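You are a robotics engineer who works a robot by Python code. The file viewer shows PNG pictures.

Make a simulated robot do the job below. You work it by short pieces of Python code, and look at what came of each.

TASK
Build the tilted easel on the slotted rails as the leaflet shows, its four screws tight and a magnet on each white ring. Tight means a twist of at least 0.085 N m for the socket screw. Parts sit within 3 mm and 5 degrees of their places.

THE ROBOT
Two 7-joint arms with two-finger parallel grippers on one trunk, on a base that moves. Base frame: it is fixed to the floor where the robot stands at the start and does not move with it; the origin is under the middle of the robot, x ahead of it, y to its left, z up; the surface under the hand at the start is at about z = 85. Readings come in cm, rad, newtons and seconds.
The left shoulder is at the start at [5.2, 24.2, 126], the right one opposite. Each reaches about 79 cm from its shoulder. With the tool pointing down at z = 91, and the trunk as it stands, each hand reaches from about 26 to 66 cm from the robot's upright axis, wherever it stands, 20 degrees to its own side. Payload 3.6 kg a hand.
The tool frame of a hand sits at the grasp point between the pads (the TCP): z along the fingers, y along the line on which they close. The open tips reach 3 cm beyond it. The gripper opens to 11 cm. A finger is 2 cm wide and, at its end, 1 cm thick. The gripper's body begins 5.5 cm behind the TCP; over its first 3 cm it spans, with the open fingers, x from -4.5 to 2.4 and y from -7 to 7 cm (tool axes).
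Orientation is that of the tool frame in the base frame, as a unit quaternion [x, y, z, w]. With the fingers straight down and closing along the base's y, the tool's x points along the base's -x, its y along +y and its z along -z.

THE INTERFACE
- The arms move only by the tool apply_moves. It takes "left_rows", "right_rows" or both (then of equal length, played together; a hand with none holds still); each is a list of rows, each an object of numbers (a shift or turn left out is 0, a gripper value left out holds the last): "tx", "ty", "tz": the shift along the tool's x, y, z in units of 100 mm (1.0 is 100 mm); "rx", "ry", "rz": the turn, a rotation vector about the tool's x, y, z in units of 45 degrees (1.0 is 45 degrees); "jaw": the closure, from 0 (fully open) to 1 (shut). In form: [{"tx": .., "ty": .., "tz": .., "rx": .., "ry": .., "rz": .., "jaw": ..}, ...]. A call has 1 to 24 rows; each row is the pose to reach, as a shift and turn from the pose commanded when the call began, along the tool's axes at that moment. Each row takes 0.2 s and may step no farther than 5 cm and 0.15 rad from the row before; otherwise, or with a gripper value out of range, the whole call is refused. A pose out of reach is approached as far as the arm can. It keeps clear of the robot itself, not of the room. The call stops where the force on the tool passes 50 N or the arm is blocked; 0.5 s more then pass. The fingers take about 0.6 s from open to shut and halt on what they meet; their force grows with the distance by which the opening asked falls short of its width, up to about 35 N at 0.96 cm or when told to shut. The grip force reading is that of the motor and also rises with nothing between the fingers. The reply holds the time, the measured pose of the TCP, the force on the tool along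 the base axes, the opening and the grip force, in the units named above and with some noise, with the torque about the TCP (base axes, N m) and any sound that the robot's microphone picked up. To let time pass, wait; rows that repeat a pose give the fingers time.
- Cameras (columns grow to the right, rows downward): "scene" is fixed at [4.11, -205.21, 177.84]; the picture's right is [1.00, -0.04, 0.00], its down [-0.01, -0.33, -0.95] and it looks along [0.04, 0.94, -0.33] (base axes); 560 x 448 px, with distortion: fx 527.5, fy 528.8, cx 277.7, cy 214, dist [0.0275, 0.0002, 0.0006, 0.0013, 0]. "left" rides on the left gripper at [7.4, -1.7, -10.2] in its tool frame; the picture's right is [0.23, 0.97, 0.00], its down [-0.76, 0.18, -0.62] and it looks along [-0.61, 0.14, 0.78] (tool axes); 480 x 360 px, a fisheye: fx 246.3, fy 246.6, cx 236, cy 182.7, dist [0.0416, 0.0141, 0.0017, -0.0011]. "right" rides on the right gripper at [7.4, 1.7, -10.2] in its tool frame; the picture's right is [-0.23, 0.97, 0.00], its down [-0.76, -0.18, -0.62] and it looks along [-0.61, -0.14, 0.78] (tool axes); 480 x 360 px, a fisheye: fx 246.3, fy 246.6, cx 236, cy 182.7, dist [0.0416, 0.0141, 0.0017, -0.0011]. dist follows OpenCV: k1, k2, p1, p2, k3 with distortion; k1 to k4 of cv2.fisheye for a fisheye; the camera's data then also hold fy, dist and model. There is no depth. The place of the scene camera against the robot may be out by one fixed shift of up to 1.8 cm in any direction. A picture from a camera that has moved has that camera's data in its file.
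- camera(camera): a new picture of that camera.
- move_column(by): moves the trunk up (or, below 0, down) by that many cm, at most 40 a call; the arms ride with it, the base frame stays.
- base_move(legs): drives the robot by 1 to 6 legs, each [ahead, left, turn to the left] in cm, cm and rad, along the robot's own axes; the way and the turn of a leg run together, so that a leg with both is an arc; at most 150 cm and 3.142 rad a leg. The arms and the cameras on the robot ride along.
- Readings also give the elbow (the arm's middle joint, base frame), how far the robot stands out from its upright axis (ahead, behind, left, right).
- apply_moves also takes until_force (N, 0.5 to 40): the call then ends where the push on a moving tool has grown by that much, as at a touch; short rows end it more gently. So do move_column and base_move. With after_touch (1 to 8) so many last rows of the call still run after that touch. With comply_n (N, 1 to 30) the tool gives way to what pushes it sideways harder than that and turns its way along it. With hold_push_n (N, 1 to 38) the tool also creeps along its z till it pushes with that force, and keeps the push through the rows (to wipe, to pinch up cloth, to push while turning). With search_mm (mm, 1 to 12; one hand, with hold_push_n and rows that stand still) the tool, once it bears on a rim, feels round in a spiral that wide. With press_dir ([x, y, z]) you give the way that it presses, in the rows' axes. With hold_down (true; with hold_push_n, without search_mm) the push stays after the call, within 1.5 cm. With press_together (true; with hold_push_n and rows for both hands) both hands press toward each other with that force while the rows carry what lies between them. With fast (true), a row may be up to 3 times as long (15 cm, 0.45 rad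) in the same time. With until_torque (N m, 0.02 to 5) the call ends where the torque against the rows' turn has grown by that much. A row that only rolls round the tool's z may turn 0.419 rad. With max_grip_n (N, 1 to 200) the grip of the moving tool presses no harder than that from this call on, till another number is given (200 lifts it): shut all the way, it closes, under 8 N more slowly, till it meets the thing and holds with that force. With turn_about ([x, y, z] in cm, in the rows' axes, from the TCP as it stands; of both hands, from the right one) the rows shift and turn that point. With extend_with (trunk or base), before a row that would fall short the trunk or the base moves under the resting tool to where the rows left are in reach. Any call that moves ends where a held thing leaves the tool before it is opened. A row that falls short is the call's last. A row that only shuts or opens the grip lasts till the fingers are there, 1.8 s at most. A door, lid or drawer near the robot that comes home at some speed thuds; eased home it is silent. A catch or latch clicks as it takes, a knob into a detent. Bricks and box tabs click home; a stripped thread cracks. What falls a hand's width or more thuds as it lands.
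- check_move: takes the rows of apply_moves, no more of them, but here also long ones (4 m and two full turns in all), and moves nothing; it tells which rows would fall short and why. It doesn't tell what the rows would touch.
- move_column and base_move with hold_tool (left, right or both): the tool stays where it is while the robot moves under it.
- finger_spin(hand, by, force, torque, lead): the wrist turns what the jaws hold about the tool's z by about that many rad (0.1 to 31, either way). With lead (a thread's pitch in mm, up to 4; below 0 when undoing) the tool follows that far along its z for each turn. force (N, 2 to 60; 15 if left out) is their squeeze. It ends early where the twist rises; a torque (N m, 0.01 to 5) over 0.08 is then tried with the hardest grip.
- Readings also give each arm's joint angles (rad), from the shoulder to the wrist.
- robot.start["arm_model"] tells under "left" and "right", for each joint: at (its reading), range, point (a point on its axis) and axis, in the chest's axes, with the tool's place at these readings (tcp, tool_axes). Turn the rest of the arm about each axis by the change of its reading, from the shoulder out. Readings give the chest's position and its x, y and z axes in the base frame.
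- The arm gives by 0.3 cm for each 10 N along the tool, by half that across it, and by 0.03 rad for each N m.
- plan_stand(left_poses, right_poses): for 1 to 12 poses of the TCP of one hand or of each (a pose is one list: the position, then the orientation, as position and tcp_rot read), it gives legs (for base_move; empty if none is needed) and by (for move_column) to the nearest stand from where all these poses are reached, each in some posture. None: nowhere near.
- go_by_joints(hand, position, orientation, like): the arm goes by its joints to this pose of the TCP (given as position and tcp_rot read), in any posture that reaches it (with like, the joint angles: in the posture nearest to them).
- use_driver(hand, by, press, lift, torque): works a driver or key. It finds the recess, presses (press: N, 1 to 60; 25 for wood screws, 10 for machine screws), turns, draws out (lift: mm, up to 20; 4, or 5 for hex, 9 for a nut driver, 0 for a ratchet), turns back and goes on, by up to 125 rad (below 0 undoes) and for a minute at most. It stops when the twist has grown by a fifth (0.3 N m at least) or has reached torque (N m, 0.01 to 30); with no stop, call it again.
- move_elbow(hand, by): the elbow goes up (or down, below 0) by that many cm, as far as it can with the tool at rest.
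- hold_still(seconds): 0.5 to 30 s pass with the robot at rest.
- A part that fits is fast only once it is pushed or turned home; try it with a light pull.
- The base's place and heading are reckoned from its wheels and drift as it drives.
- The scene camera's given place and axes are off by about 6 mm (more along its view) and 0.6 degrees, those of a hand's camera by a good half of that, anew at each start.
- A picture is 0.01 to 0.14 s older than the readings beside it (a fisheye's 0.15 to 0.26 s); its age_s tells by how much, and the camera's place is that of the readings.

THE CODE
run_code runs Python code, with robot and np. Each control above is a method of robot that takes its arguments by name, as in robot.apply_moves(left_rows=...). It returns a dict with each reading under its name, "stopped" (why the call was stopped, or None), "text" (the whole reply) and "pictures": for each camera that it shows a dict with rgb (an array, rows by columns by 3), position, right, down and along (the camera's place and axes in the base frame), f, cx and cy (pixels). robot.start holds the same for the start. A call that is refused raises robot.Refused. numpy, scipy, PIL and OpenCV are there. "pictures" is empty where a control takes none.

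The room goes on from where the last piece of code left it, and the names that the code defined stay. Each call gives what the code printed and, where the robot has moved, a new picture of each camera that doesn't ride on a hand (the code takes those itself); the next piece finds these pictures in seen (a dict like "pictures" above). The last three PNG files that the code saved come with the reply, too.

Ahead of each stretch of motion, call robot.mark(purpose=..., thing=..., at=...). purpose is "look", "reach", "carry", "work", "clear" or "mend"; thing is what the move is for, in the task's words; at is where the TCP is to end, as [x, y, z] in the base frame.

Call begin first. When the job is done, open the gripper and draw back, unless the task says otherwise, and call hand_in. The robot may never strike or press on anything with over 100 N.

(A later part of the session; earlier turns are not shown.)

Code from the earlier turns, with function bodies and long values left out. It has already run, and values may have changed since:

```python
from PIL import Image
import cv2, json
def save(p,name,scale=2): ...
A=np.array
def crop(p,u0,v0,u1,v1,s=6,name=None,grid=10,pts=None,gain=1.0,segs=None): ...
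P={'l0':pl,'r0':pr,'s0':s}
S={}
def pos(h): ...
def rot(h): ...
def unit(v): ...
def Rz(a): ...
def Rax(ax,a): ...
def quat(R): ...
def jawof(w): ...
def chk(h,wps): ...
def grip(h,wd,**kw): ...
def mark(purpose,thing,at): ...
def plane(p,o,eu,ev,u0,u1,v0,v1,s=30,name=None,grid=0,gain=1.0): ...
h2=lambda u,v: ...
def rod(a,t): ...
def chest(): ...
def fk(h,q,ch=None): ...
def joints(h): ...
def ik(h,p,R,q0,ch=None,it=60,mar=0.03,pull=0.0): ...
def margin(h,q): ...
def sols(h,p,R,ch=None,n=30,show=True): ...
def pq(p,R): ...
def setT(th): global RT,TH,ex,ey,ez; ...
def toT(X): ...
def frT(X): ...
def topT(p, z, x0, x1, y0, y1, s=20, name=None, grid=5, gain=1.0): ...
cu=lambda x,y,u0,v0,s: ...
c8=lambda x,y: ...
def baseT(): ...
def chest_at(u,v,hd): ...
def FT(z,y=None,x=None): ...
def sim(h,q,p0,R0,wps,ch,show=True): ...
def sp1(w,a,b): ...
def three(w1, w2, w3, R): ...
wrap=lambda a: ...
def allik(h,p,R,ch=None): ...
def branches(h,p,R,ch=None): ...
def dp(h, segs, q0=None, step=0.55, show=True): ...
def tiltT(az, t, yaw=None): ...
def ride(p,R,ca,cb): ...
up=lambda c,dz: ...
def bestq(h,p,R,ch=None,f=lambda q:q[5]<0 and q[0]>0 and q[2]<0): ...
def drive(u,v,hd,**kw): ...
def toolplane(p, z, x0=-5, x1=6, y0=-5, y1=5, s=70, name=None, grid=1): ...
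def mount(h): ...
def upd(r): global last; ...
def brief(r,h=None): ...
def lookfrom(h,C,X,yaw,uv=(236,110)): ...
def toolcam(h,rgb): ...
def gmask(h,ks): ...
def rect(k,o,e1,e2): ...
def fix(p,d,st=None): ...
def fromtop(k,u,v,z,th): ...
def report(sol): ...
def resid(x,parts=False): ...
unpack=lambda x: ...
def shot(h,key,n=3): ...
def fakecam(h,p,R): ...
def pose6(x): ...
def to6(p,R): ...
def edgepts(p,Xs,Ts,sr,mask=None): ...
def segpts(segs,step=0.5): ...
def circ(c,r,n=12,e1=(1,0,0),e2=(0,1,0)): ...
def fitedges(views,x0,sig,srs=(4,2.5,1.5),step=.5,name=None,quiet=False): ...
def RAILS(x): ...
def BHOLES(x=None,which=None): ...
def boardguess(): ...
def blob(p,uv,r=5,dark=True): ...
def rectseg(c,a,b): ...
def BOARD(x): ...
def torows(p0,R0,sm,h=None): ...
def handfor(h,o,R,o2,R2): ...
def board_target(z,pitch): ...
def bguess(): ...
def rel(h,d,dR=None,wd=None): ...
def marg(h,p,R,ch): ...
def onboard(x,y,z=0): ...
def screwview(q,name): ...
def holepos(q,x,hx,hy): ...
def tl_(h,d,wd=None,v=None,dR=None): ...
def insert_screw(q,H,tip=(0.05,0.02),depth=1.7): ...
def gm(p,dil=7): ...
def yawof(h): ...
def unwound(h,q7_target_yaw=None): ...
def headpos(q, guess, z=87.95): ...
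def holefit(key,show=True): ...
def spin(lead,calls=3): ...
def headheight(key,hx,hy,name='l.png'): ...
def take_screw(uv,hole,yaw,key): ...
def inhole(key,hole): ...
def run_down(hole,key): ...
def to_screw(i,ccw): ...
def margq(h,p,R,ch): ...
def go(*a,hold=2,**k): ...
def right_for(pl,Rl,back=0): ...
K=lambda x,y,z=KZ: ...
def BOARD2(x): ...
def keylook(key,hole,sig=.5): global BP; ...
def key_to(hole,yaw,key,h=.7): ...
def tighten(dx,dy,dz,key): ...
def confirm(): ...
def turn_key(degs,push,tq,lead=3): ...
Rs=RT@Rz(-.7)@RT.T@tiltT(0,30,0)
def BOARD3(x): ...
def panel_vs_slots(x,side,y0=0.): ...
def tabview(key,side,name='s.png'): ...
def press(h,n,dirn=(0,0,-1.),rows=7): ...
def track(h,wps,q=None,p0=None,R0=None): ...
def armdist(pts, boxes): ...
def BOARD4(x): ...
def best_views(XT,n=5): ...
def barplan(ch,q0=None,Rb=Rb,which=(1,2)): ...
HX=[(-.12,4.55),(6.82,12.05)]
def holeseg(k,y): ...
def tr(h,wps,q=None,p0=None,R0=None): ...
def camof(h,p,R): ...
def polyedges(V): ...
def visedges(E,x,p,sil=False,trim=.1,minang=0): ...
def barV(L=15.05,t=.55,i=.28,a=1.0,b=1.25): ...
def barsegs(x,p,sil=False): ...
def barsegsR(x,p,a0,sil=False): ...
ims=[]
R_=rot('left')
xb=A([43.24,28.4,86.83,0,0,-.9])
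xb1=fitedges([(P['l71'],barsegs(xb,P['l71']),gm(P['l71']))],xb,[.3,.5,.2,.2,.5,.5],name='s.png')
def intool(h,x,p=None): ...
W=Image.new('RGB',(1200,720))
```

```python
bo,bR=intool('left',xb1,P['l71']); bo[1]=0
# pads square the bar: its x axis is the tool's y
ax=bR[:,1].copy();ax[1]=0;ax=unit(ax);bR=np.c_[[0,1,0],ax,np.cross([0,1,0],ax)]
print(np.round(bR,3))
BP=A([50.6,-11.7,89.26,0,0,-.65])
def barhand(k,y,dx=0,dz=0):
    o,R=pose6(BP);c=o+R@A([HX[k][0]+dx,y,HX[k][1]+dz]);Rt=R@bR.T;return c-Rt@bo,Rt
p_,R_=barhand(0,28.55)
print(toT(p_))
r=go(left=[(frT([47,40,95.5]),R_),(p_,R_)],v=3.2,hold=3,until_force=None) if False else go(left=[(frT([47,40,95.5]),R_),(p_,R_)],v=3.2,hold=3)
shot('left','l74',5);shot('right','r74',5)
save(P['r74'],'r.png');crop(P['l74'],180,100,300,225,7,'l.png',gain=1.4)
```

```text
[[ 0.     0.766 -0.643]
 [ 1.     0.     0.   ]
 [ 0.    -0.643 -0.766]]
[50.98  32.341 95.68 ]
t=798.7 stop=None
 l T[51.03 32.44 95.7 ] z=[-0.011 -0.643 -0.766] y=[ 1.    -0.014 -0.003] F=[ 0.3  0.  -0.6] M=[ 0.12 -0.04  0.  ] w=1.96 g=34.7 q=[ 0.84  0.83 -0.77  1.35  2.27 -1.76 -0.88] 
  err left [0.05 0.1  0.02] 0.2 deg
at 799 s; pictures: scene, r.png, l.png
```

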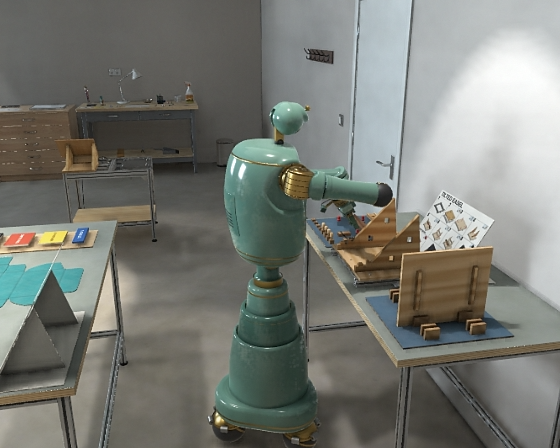

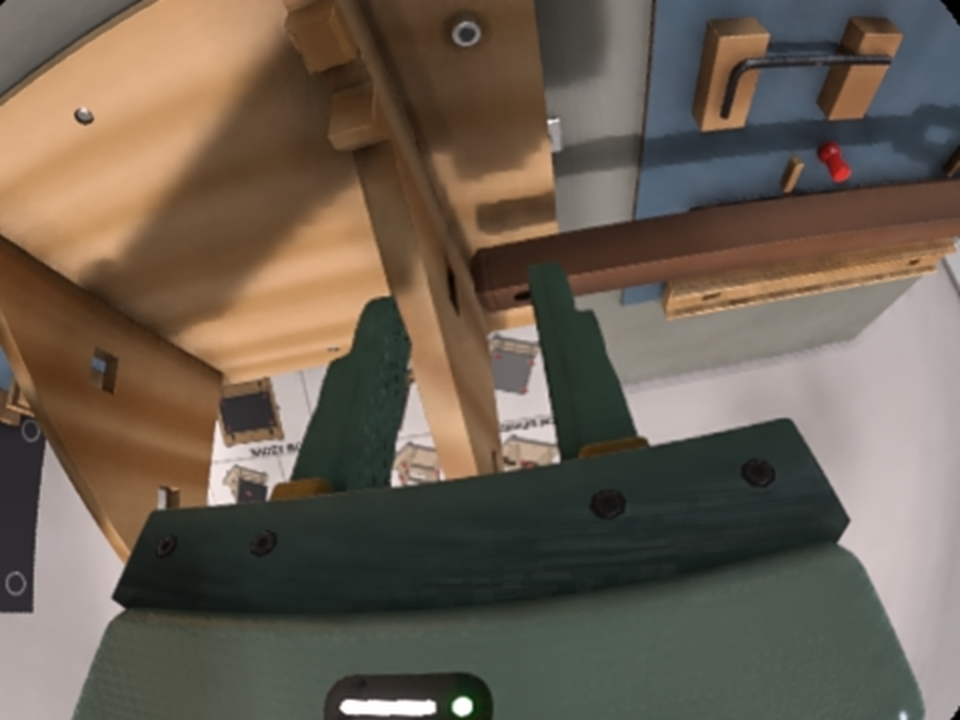

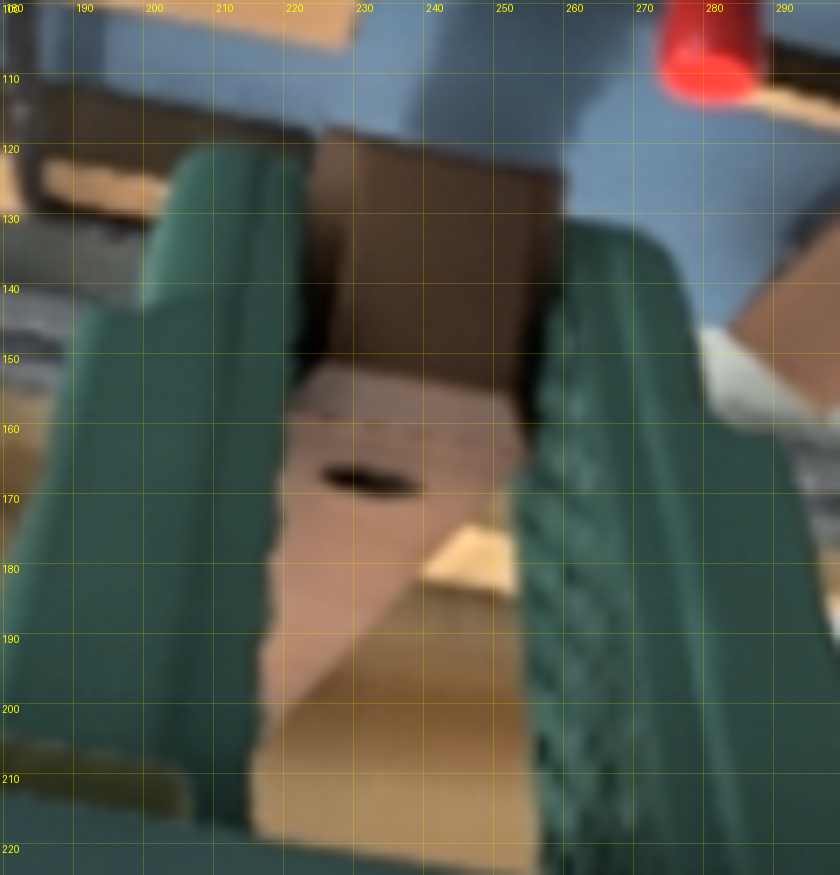

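```python
def holeseg(k,y):
    x,z=HX[k];q=[A([x+a*1.05,y,z+b*1.28]) for a,b in((1,1),(1,-1),(-1,-1),(-1,1),(1,1))]
    return [(i+(j-i)*.1,j-(j-i)*.1) for i,j in zip(q[:-1],q[1:])]
ASM_R=holeseg(0,-10.75)+holeseg(1,-10.75)+holeseg(0,12.25)+[([-14,18,0],[0,18,0]),([-15,-10,0],[-15,5,0]),([15,-4,0],[15,9,0])]+circ([-12.5,0,0],.43,8)+circ([12.5,0,0],.43,8)+circ([-10,15.5,.6],.5,8)
def rel_bar(xa,xb,k):
    oa,Ra=pose6(xa);ob,Rb_=pose6(xb);out=[]
    for s in(-15.1,15.1):
        q=Ra.T@(ob+Rb_@A([0,s,0])-oa);out.append([q[0]-HX[k][0],q[1],q[2]-HX[k][1]])
    print('tip (dx,y,dz)',np.round(out[0],2),'tail',np.round(out[1],2),'roll %.1f'%np.degrees(np.arctan2((Ra.T@Rb_)[0,2],(Ra.T@Rb_)[2,2])));return A(out)
def barnow(h='left'): return to6(pos(h)+rot(h)@bo,rot(h)@bR)
q=P['r74']
xa=fitedges([(q,ASM_R,gm(q))],BP,[.3,.3,.3,.4,.4,.4],name='s.png')
x0=barnow();print(np.round(x0,2));rel_bar(BP,x0,0)
xq=fitedges([(q,barsegs(x0,q),gm(q))],x0,[.3,.3,.3,.4,.4,.4],name='r.png')
rel_bar(xa,xq,0)
save(P['l74'],'l.png')
```

```text
fit [ 50.64 -11.63  89.16   0.07   0.09  -0.6 ] sd [0.02 0.02 0.03 0.17 0.18 0.12] n 95 med 0.16
[50.8  16.95 93.82  0.04  0.17 -0.82]
tip (dx,y,dz) [-0.05 13.55 -0.  ] tail [ 0.04 43.75  0.02] roll 0.2
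fit [51.65 16.71 93.39  0.05 -0.3  -0.78] sd [0.13 0.05 0.08 0.21 0.35 0.32] n 157 med 0.30
tip (dx,y,dz) [ 0.78 13.25 -0.35] tail [ 0.88 43.45 -0.36] roll -0.4
at 799 s; pictures: s.png, r.png, l.png
```

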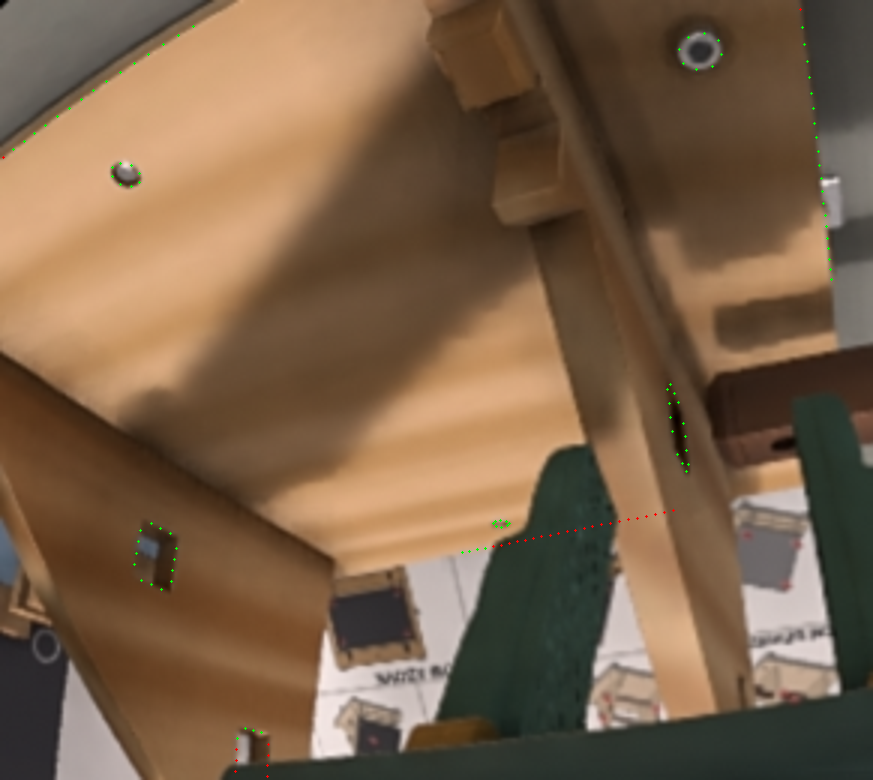

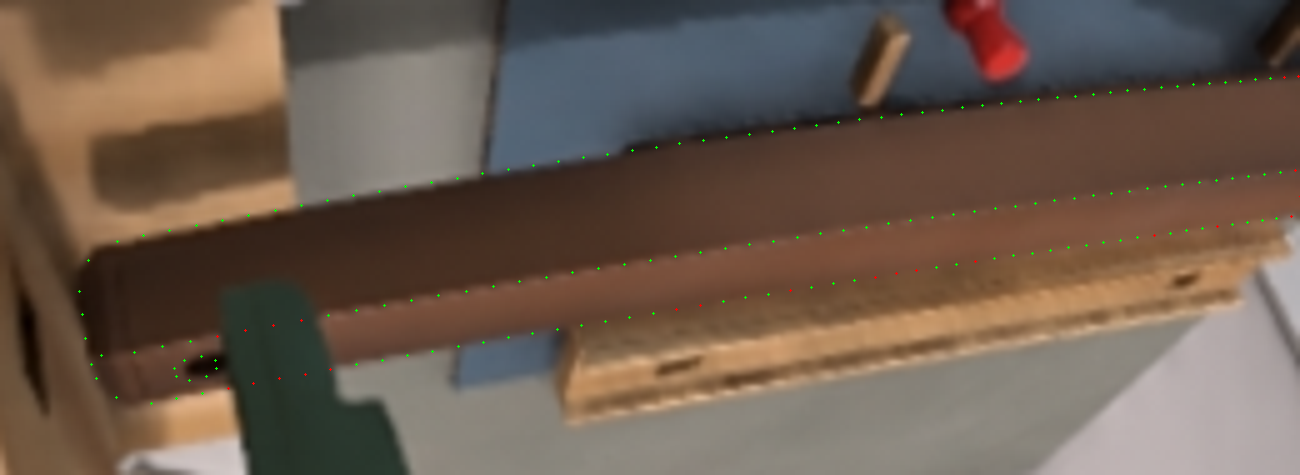

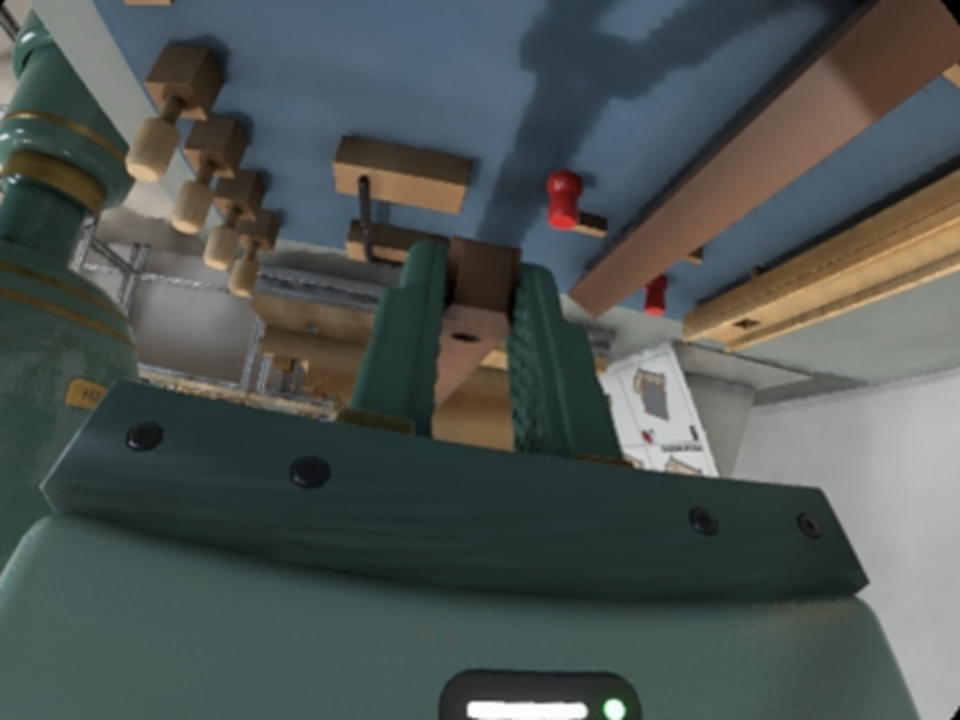

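```python
for b in (1.2,1.15):
    BE=polyedges(barV(15.1,.55,.35,1.0,b))
    xq=fitedges([(q,visedges(BE,x0,q),gm(q))],x0,[.3,.3,.3,.4,.4,.4]);rel_bar(xa,xq,0)
    xl=fitedges([(P['l71'],visedges(BE,xb,P['l71']),gm(P['l71']))],xb,[.3,.5,.2,.2,.5,.5]);print(np.round(intool('left',xl,P['l71'])[0],2))
```

```text
fit [51.25 16.73 93.65  0.06 -0.11 -0.76] sd [0.12 0.05 0.07 0.21 0.34 0.32] n 153 med 0.18
tip (dx,y,dz) [ 0.39 13.27 -0.09] tail [ 0.47 43.47 -0.09] roll -0.2
fit [43.26 28.21 86.67 -0.1  -0.1  -0.72] sd [0.02 0.11 0.04 0.15 0.48 0.11] n 102 med 0.16
[-10.54   0.35  11.23]
fit [50.81 16.8  93.94  0.05  0.2  -0.76] sd [0.11 0.05 0.07 0.21 0.34 0.32] n 145 med 0.09
tip (dx,y,dz) [-0.06 13.33  0.2 ] tail [ 0.02 43.53  0.19] roll 0.1
fit [43.25 28.42 86.73 -0.09  0.01 -0.74] sd [0.02 0.11 0.04 0.15 0.48 0.11] n 102 med 0.15
[-10.41   0.33  11.04]
at 799 s; pictures: none, as the robot has not moved
```

```python
BE=polyedges(barV(15.1,.55,.35,1.0,1.16))
oB,RB=pose6(BP)
def brel(h,d,wd=None,v=None,dR=None):
    t=(pos(h)+RB@A(d,float),rot(h) if dR is None else dR@rot(h),wd);return t if v is None else t+(v,)
mark('carry','cross bar',barhand(0,0)[0])
r=go(left=[brel('left',[.03,-.5,-.14]),brel('left',[.03,-4,-.14])],v=.45,until_force=4,ease=False,hold=0)
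if not r['stopped']:
    r=go(left=[brel('left',[0,-19.0,0])],right=[(frT([45,-8,102]),Rs)],v=1.0,until_force=6,ease=False,hold=2)
print(S['left_mean force'] if 'left_mean force' in S else '',S['left_torque'])
shot('right','r75',5);save(P['r75'],'r.png')
```

```text
t=801.0 stop=None
 l T[51.05 28.52 95.45] z=[-0.01  -0.642 -0.767] y=[ 1.    -0.013 -0.002] F=[-0.9  0.9 -0.4] M=[-0.14  0.   -0.08] w=1.96 g=35.1 q=[ 0.83  0.79 -0.79  1.43  2.2  -1.69 -0.81] 
  err left [ 0.04  0.08 -0.11] 0.1 deg
t=809.5 stop=None
 l T[50.87  9.62 95.7 ] z=[-0.006 -0.644 -0.765] y=[ 1.    -0.01   0.001] F=[-0.2  1.4 -1.9] M=[ 0.12 -0.    0.03] w=1.96 g=34.9 q=[ 0.87  0.48 -0.95  1.59  1.86 -1.5  -0.46]
 r T[ 44.93  -8.16 102.06] z=[ 0.5   -0.01  -0.866] y=[ 0.019  1.    -0.001] F=[-0.2 -0.2  0.2] M=[ 0.02 -0.01  0.02] w=3.98 g=0.1 q=[ 1.47  0.62 -1.71  2.35  1.48 -2.04  2.54] 
  err left [0.03 0.1  0.25] 0.3 deg
  err right [-0.07 -0.16  0.06] 0.4 deg
[-0.4, 0.0, -0.85] [0.12, 0.02, 0.03]
at 809 s; pictures: scene, r.png
```

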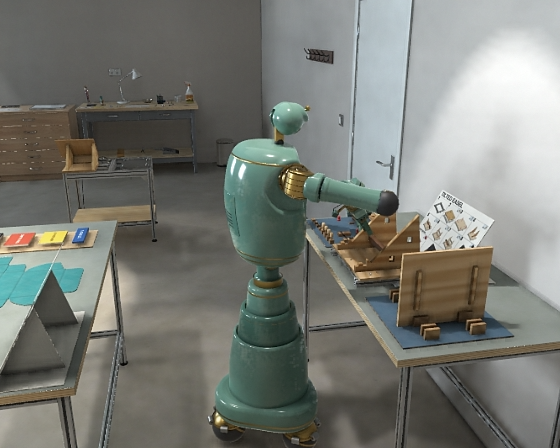

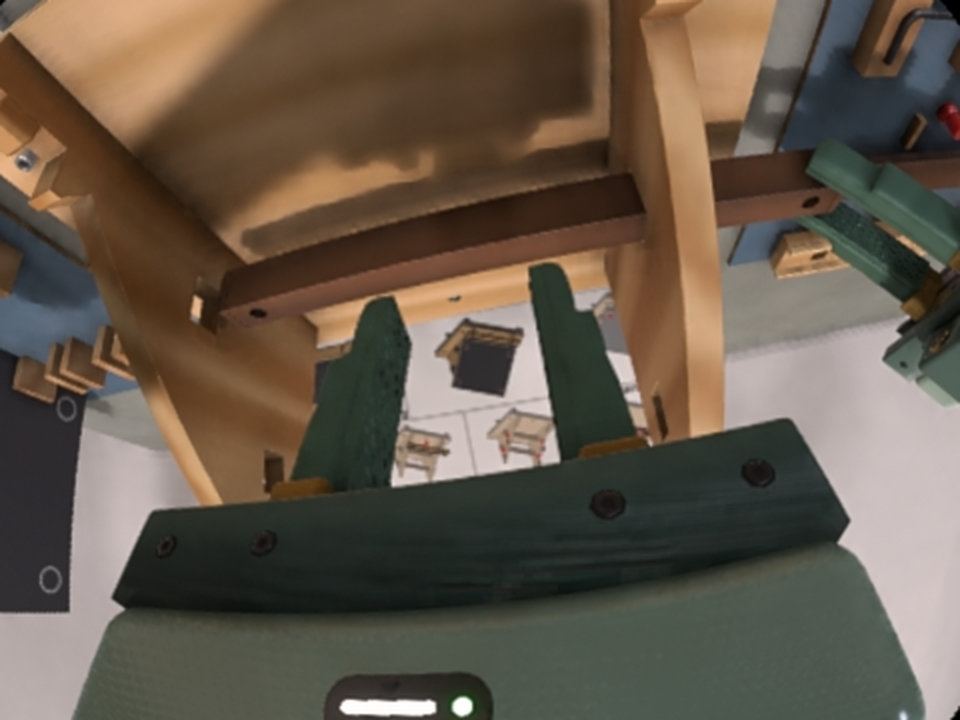

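```python
q=P['r75']
ASM_R2=holeseg(0,-10.75)+holeseg(1,-10.75)[1:]+holeseg(1,10.75)+[([-9,18,0],[0,18,0]),([15,-9,0],[15,9,0]),([-9,10.75,0],[0,10.75,0])]+circ([12.5,0,0],.43,8)
xa=fitedges([(q,ASM_R2,gm(q))],BP,[.3,.3,.3,.4,.4,.4],name='s.png')
def maskpoly(p,polys):
    m=gm(p).copy()
    for pl in polys: cv2.fillPoly(m,[A(pl,np.int32)],1)
    return m
x0=barnow();rel_bar(BP,x0,0)
m=maskpoly(q,[[[312,60],[360,60],[362,140],[318,140]]])
xq=fitedges([(q,barsegs(x0,q),m)],x0,[.3,.4,.3,.4,.4,.4],name='r.png')
rel_bar(xa,xq,0)
o,R=pose6(xa)
plane(q,o+R@A([HX[0][0],0,HX[0][1]+1.16]),R[:,1],R[:,0],-14,24,-3,3,36,'l.png',1,1.4)
```

```text
fit [ 50.7  -11.74  89.28   0.2   -0.01  -0.66] sd [0.05 0.02 0.03 0.14 0.18 0.19] n 85 med 0.20
tip (dx,y,dz) [ 0.18 -9.27  0.04] tail [ 0.15 20.93  0.02] roll -0.1
fit [50.8  -6.   93.79 -0.01 -0.13 -0.58] sd [0.05 0.07 0.04 0.22 0.32 0.29] n 163 med 0.10
tip (dx,y,dz) [ 0.18 -9.34 -0.01] tail [ 0.13 20.86 -0.11] roll -0.1
at 809 s; pictures: s.png, r.png, l.png
```

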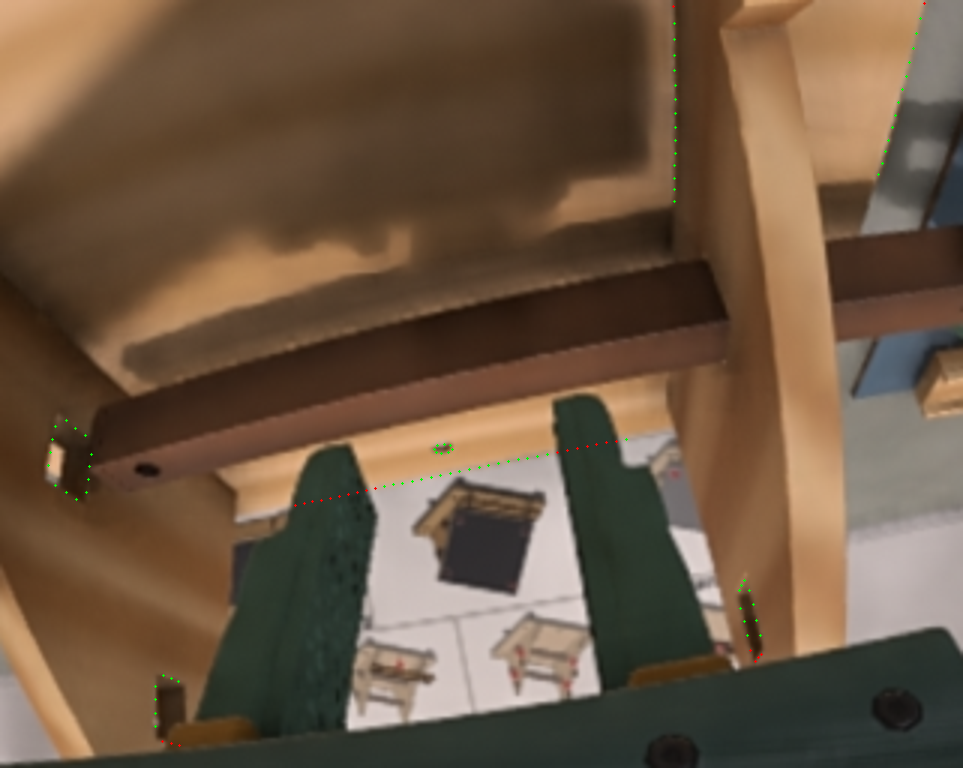

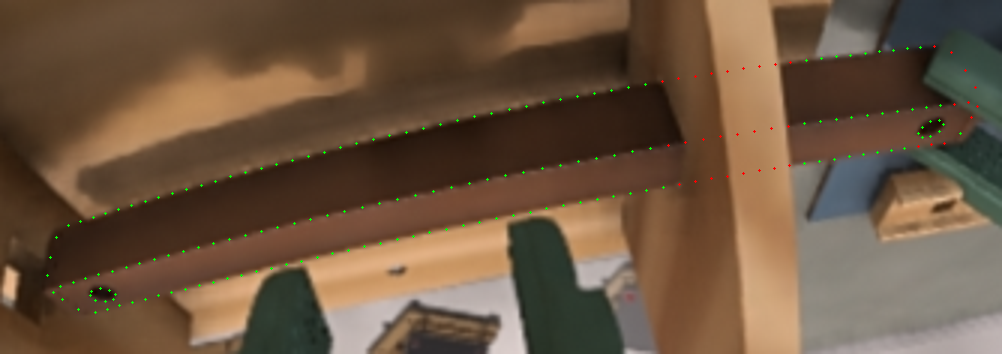

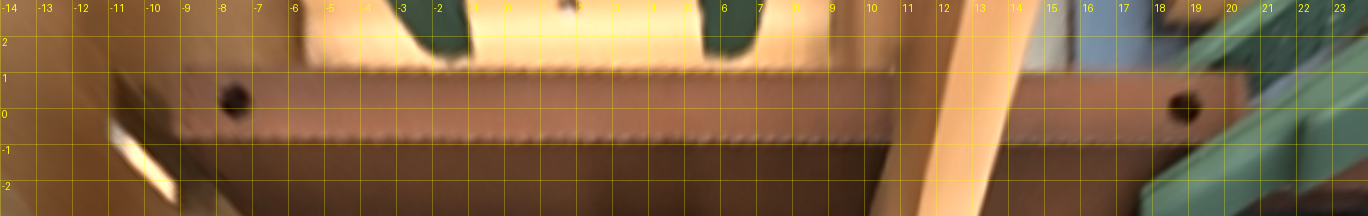

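```python
r=go(left=[brel('left',[-.08,-1,0]),brel('left',[-.1,-5.6,0])],v=.45,until_force=6,ease=False,hold=3)
print(S.get('left_mean force'),S['left_torque'])
q=shot('right','r76',5);q=P['r76'];save(q,'r.png')
xa=fitedges([(q,ASM_R2[4:],gm(q))],xa,[.1,.1,.1,.1,.1,.1],srs=(1.5,))
o,R=pose6(xa)
plane(q,o+R@A([HX[0][0],0,HX[0][1]+1.16]),R[:,1],R[:,0],-18,18,-3,3,38,'l.png',1,1.4)
```

```text
t=812.9 stop=None
 l T[50.52  3.97 95.72] z=[-0.006 -0.644 -0.765] y=[ 1.    -0.009 -0.   ] F=[ 1.5  0.3 -0.8] M=[ 0.16 -0.02  0.04] w=1.96 g=35.0 q=[ 0.9   0.36 -1.    1.56  1.76 -1.47 -0.37] 
  err left [-0.19 -0.06  0.02] 0.1 deg
[0.42, 0.38, -1.23] [0.16, 0.01, 0.04]
fit [ 50.73 -11.75  89.28   0.19  -0.    -0.65] sd [0.06 0.02 0.04 0.08 0.09 0.09] n 71 med 0.14
at 813 s; pictures: scene, r.png, l.png
```

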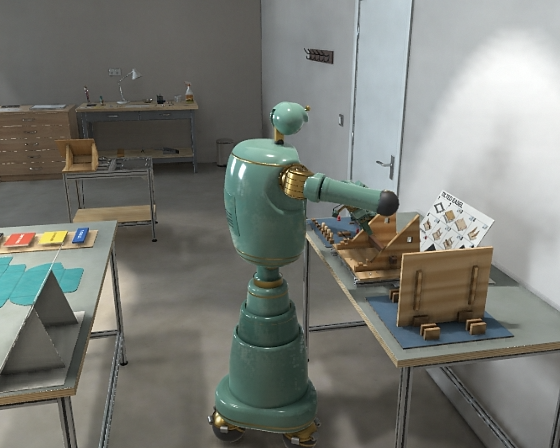

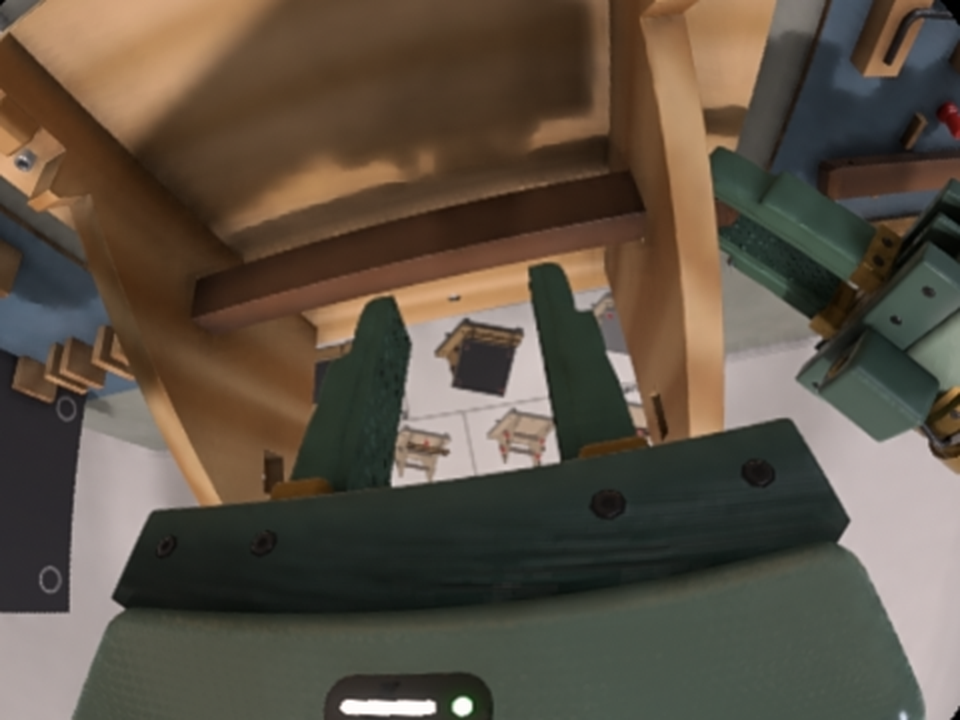

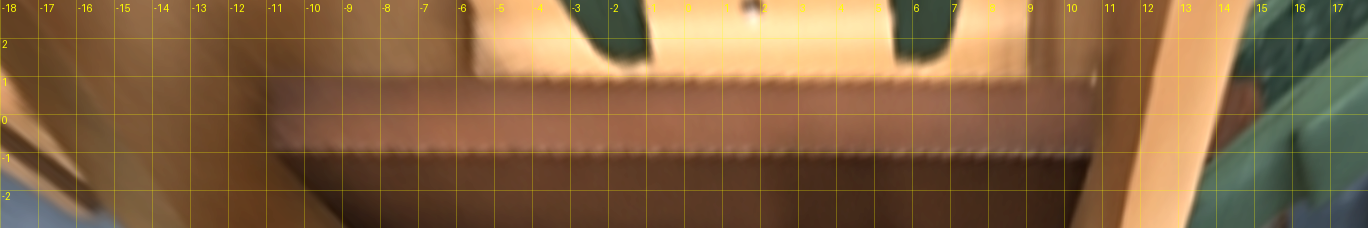

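```python
shot('left','l76',5)
oo=o+R@A([HX[0][0],0,HX[0][1]+1.16])
a=plane(P['r75'],oo,R[:,1],R[:,0],17.5,23.5,-3,2.5,110,None,.5,1.4);b=plane(P['r76'],oo,R[:,1],R[:,0],11.85,17.85,-3,2.5,110,None,.5,1.4)
W=Image.new('RGB',(a.width*2,a.height));W.paste(a,(0,0));W.paste(b,(a.width,0));W.save('r.png')
ql=P['l76'];o2,R2=pose6(barnow())
plane(ql,o2+R2@A([0,0,1.16]),R2[:,0],R2[:,1],-2,2,10,16,130,'l.png',.5,1.8)
crop(ql,200,110,280,200,9,'s.png',gain=1.8)
```

```text
at 813 s; pictures: r.png, l.png, s.png
```

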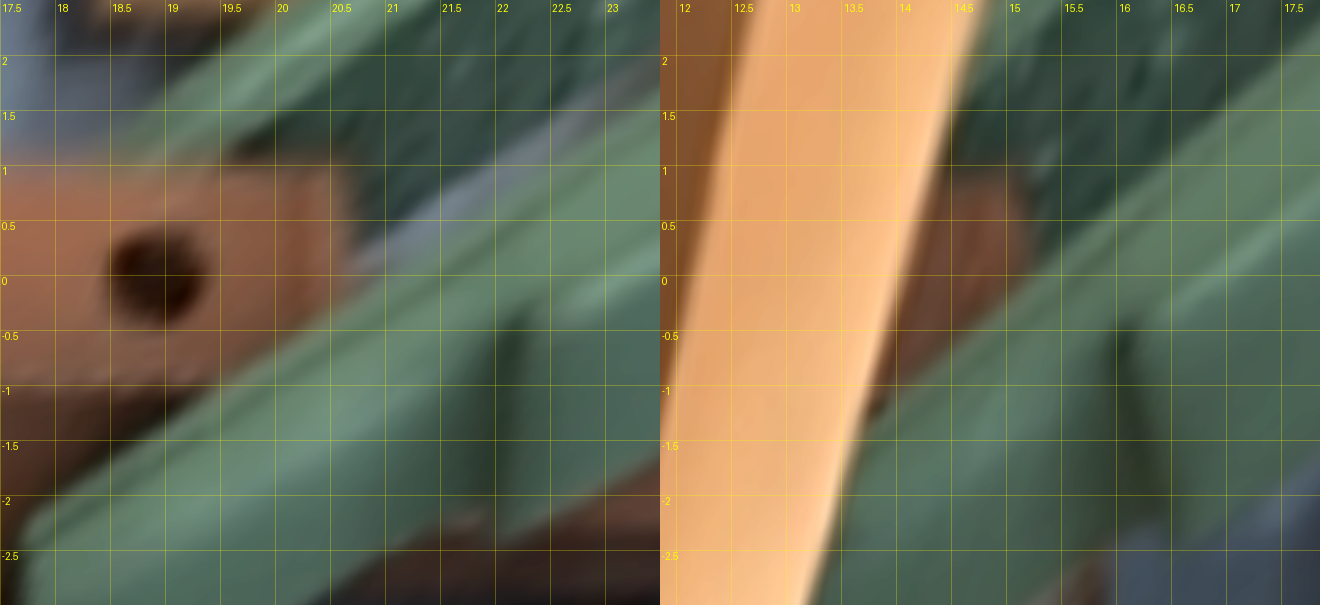

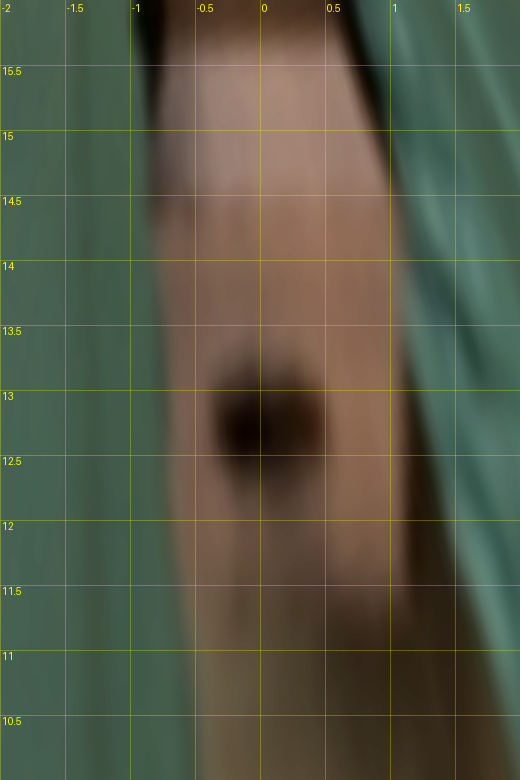

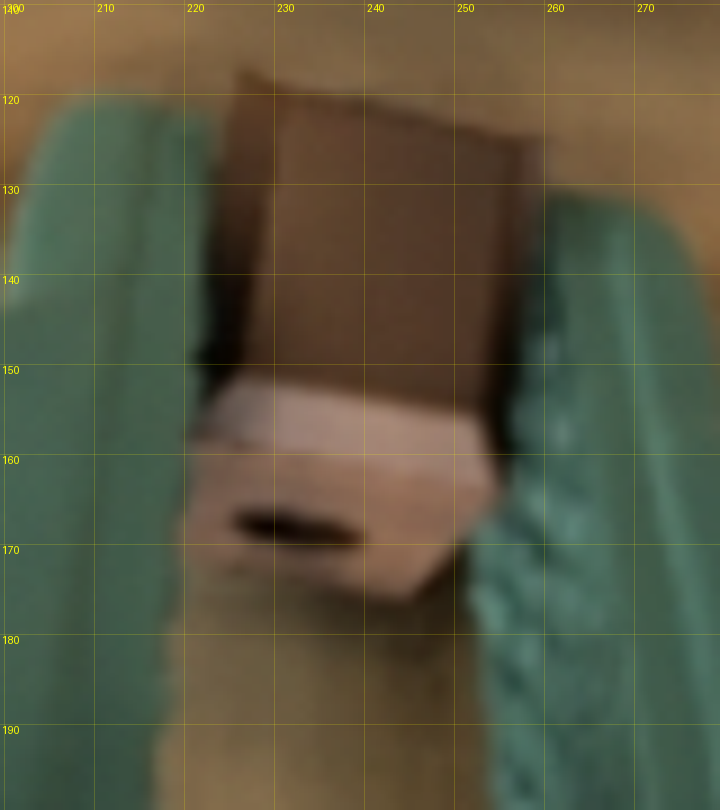

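```python
r=go(left=[brel('left',[0,-.2,0])],v=.2,ease=False,hold=3)
shot('right','r77',5);shot('left','l77',5)
a=plane(P['r76'],oo,R[:,1],R[:,0],11.85,17.85,-3,2.5,80,None,.5,1.4);b=plane(P['r77'],oo,R[:,1],R[:,0],11.85,17.85,-3,2.5,80,None,.5,1.4)
o2,R2=pose6(barnow());c=plane(P['l77'],o2+R2@A([0,0,1.16]),R2[:,0],R2[:,1],-2,2,10.5,16,80,None,.5,1.8)
W=Image.new('RGB',(a.width*2+c.width,a.height));W.paste(a,(0,0));W.paste(b,(a.width,0));W.paste(c,(2*a.width,0));W.save('r.png')
```

```text
t=813.7 stop=None
 l T[50.7   3.93 95.59] z=[-0.007 -0.644 -0.765] y=[ 1.    -0.01  -0.001] F=[-0.1  1.  -2.1] M=[ 0.13 -0.02 -0.01] w=1.96 g=35.2 q=[ 0.9   0.36 -1.01  1.56  1.76 -1.47 -0.37] 
  err left [ 0.18  0.16 -0.13] 0.1 deg
at 814 s; pictures: scene, r.png
```

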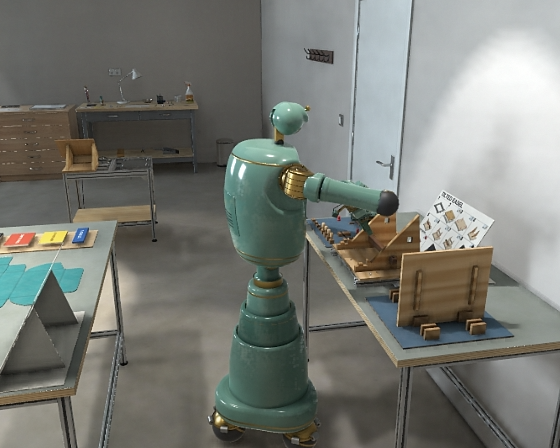

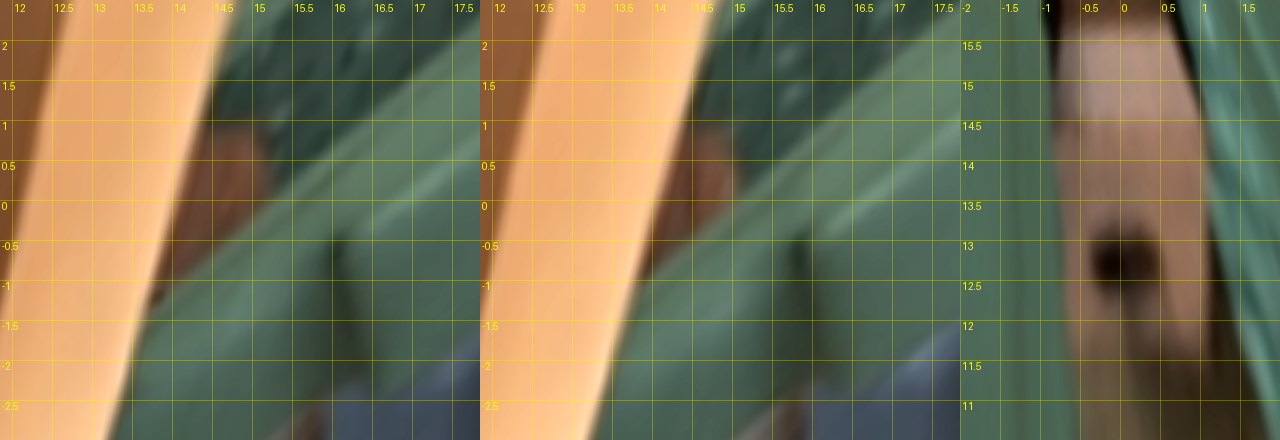

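```python
xf=A([60.35,31.05,86.85,0,0,-.5])
vw=[(P[k],visedges(polyedges(A(barV(15.05,.55,.33,1,1.16))@Rax([0,1,0],59).T),xf,P[k]),gm(P[k])) for k in('l70','l71','r70','p2R')]
xf=fitedges(vw,xf,[.5,.5,.4,.3,5,1],name='s.png')
def Rbar2(lean,roll):  # roll: turn of the bar's hole axis from vertical toward +u
    return RT@Rz(-.6)@Rax([0,-1,0],90-roll)@RT.T@tiltT(-90,lean,-90)
for lean in (25,30,35,40):
    R0=Rbar2(lean,59);R1=Rbar2(lean,0)
    pg=frT([59.6,46.3,88.5]);print(lean)
    w=[(frT([52,20,100]),Rbar2(lean,80)),(pg-R0[:,2]*5,R0),(pg,R0),(pg+[0,0,5],R0),(frT([56,32.5,101.3]),R1),(frT([55.6,3.5,101.3]),R1)]
    for i in (3,5,6): tr('left',w[:i])
    chk('left',w)
```

```text
fit [60.46 31.09 86.75  0.23 -1.78 -0.13] sd [0.03 0.06 0.02 0.12 0.5  0.21] n 512 med 0.40
25
   maxerr 0.00 minmargin 0.75 end q [ 0.81  0.71 -0.57  0.83  1.88 -1.28 -1.8 ] elbow [ 24.  46. 110.] wrist [ 51.  54. 103.]
   maxerr 0.01 minmargin 0.34 end q [ 0.12  0.53 -0.07  1.74  1.91 -0.49 -2.66] elbow [ 10.  41. 100.] wrist [ 39.  41. 101.]
   maxerr 0.01 minmargin 0.20 end q [ 0.06 -0.21 -0.34  1.81  0.67 -0.44 -2.19] elbow [11. 18. 96.] wrist [ 38.  12. 101.]
left 15 rows: every row is in reach
30
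   maxerr 0.01 minmargin 0.63 end q [ 0.87  0.66 -0.52  0.67  1.97 -1.39 -1.91] elbow [ 26.  44. 110.] wrist [ 51.  56. 103.]
   maxerr 0.01 minmargin 0.33 end q [ 0.15  0.49 -0.    1.69  2.   -0.69 -2.67] elbow [11. 40. 99.] wrist [ 40.  42. 101.]
   maxerr 0.01 minmargin 0.27 end q [ 0.11 -0.13 -0.36  1.8   0.84 -0.49 -2.24] elbow [12. 20. 96.] wrist [ 39.  13. 101.]
left 15 rows: every row is in reach
35
   maxerr 0.02 minmargin 0.35 end q [ 0.99  0.58 -0.5   0.39  2.05 -1.51 -2.05] elbow [ 29.  43. 112.] wrist [ 52.  57. 102.]
   maxerr 0.03 minmargin 0.33 end q [ 0.18  0.47  0.03  1.63  2.08 -0.86 -2.67] elbow [12. 39. 99.] wrist [ 41.  44. 101.]
   maxerr 0.03 minmargin 0.33 end q [ 0.15 -0.07 -0.37  1.78  1.01 -0.54 -2.3 ] elbow [13. 22. 96.] wrist [ 40.  15. 101.]
left 15 rows: every row is in reach
40
   maxerr 2.03 minmargin 0.05 end q [ 0.89  0.57 -0.24  0.52  1.95 -1.67 -1.94] elbow [ 27.  43. 110.] wrist [ 51.  57. 102.]
   maxerr 1.79 minmargin 0.07 end q [ 0.25  0.31  0.21  1.56  2.04 -1.21 -2.55] elbow [14. 35. 98.] wrist [ 42.  45. 101.]
   maxerr 1.98 minmargin 0.05 end q [ 0.12 -0.27 -0.15  1.76  1.25 -0.88 -2.53] elbow [13. 16. 97.] wrist [ 41.  16. 101.]
left 15 rows: left hand would fall short: row 7 (row 7: the arm is stretched; short by 1.4 cm and 0.0 rad; another posture of the arm reaches the last pose; with extend_with the robot looks for a place from which the rows are in reach)
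at 814 s; pictures: scene, s.png
```

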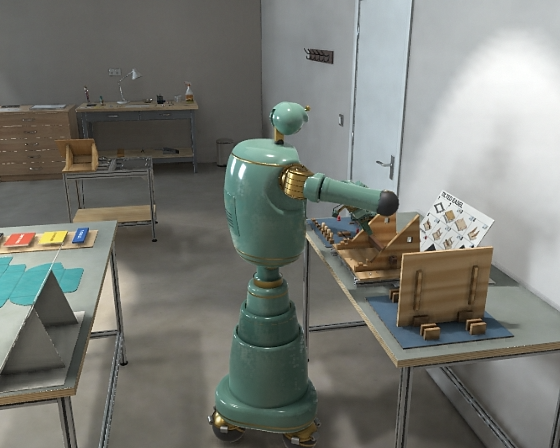

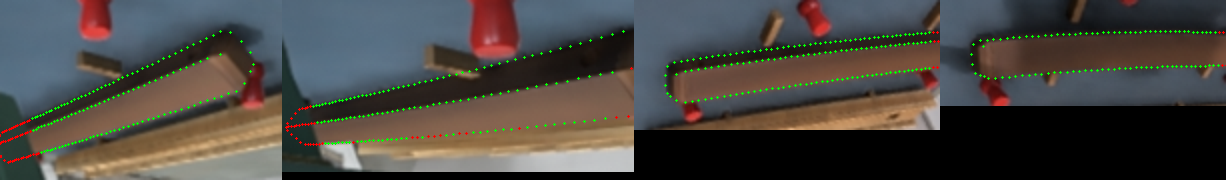

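```python
R0=Rbar2(30,57)
wv=A([-np.cos(np.radians(57)),0,np.sin(np.radians(57))])
pg=frT(A([60.45,31.08,86.95])+wv*2.95+[.1,15.0,0])
mark('clear','cross bar',pos('left')-rot('left')[:,2]*5)
r=go(left=[rel('left',[0,0,0],wd=3.1)],hold=1,ease=False,quiet=True)
r=go(left=[tl_('left',[0,0,-2.5],3.1,2.0)],hold=0,ease=False,quiet=True)
mark('reach','cross bar',pg)
r=go(left=[tl_('left',[0,0,-3],3.1,3.0),(frT([55,28,98]),Rbar2(35,72),3.2),(pg-R0[:,2]*4.5,R0,3.2)],right=[(frT([46,-8,108.5]),Rs)],v=4.5,hold=3)
shot('left','l78',5);shot('right','r78',5)
save(P['l78'],'l.png');save(P['r78'],'r.png')
E57=polyedges(A(barV(15.05,.55,.33,1,1.16))@Rax([0,1,0],57).T)
xf=A([60.45,31.08,86.9,0,0,-.5])
xf=fitedges([(P['l78'],visedges(E57,xf,P['l78']),gm(P['l78']))],xf,[.4,.5,.3,.3,4,.7],name='s.png')
```

```text
t=818.4 stop=None
 l T[56.78 48.35 92.72] z=[ 0.463 -0.508 -0.726] y=[ 0.838 -0.014  0.545] F=[ 0.7 -0.2 -0.6] M=[ 0.04 -0.02  0.02] w=3.15 g=0.0 q=[ 0.73  0.82 -0.46  0.97  2.04 -1.42 -1.78]
 r T[ 46.01  -7.91 108.43] z=[ 0.499 -0.005 -0.866] y=[ 0.009  1.    -0.   ] F=[-0.3 -1.4  0.3] M=[0.01 0.02 0.  ] w=3.98 g=0.0 q=[ 1.65  0.63 -1.62  2.36  1.71 -2.06  2.52] 
  err left [-0.07 -0.01  0.03] 0.4 deg
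  err right [ 0.01  0.09 -0.07] 0.2 deg
fit [60.15 31.08 86.92  0.09  1.52 -0.7 ] sd [0.15 0.24 0.16 0.27 1.75 0.32] n 73 med 0.25
at 818 s; pictures: scene, l.png, r.png, s.png
```

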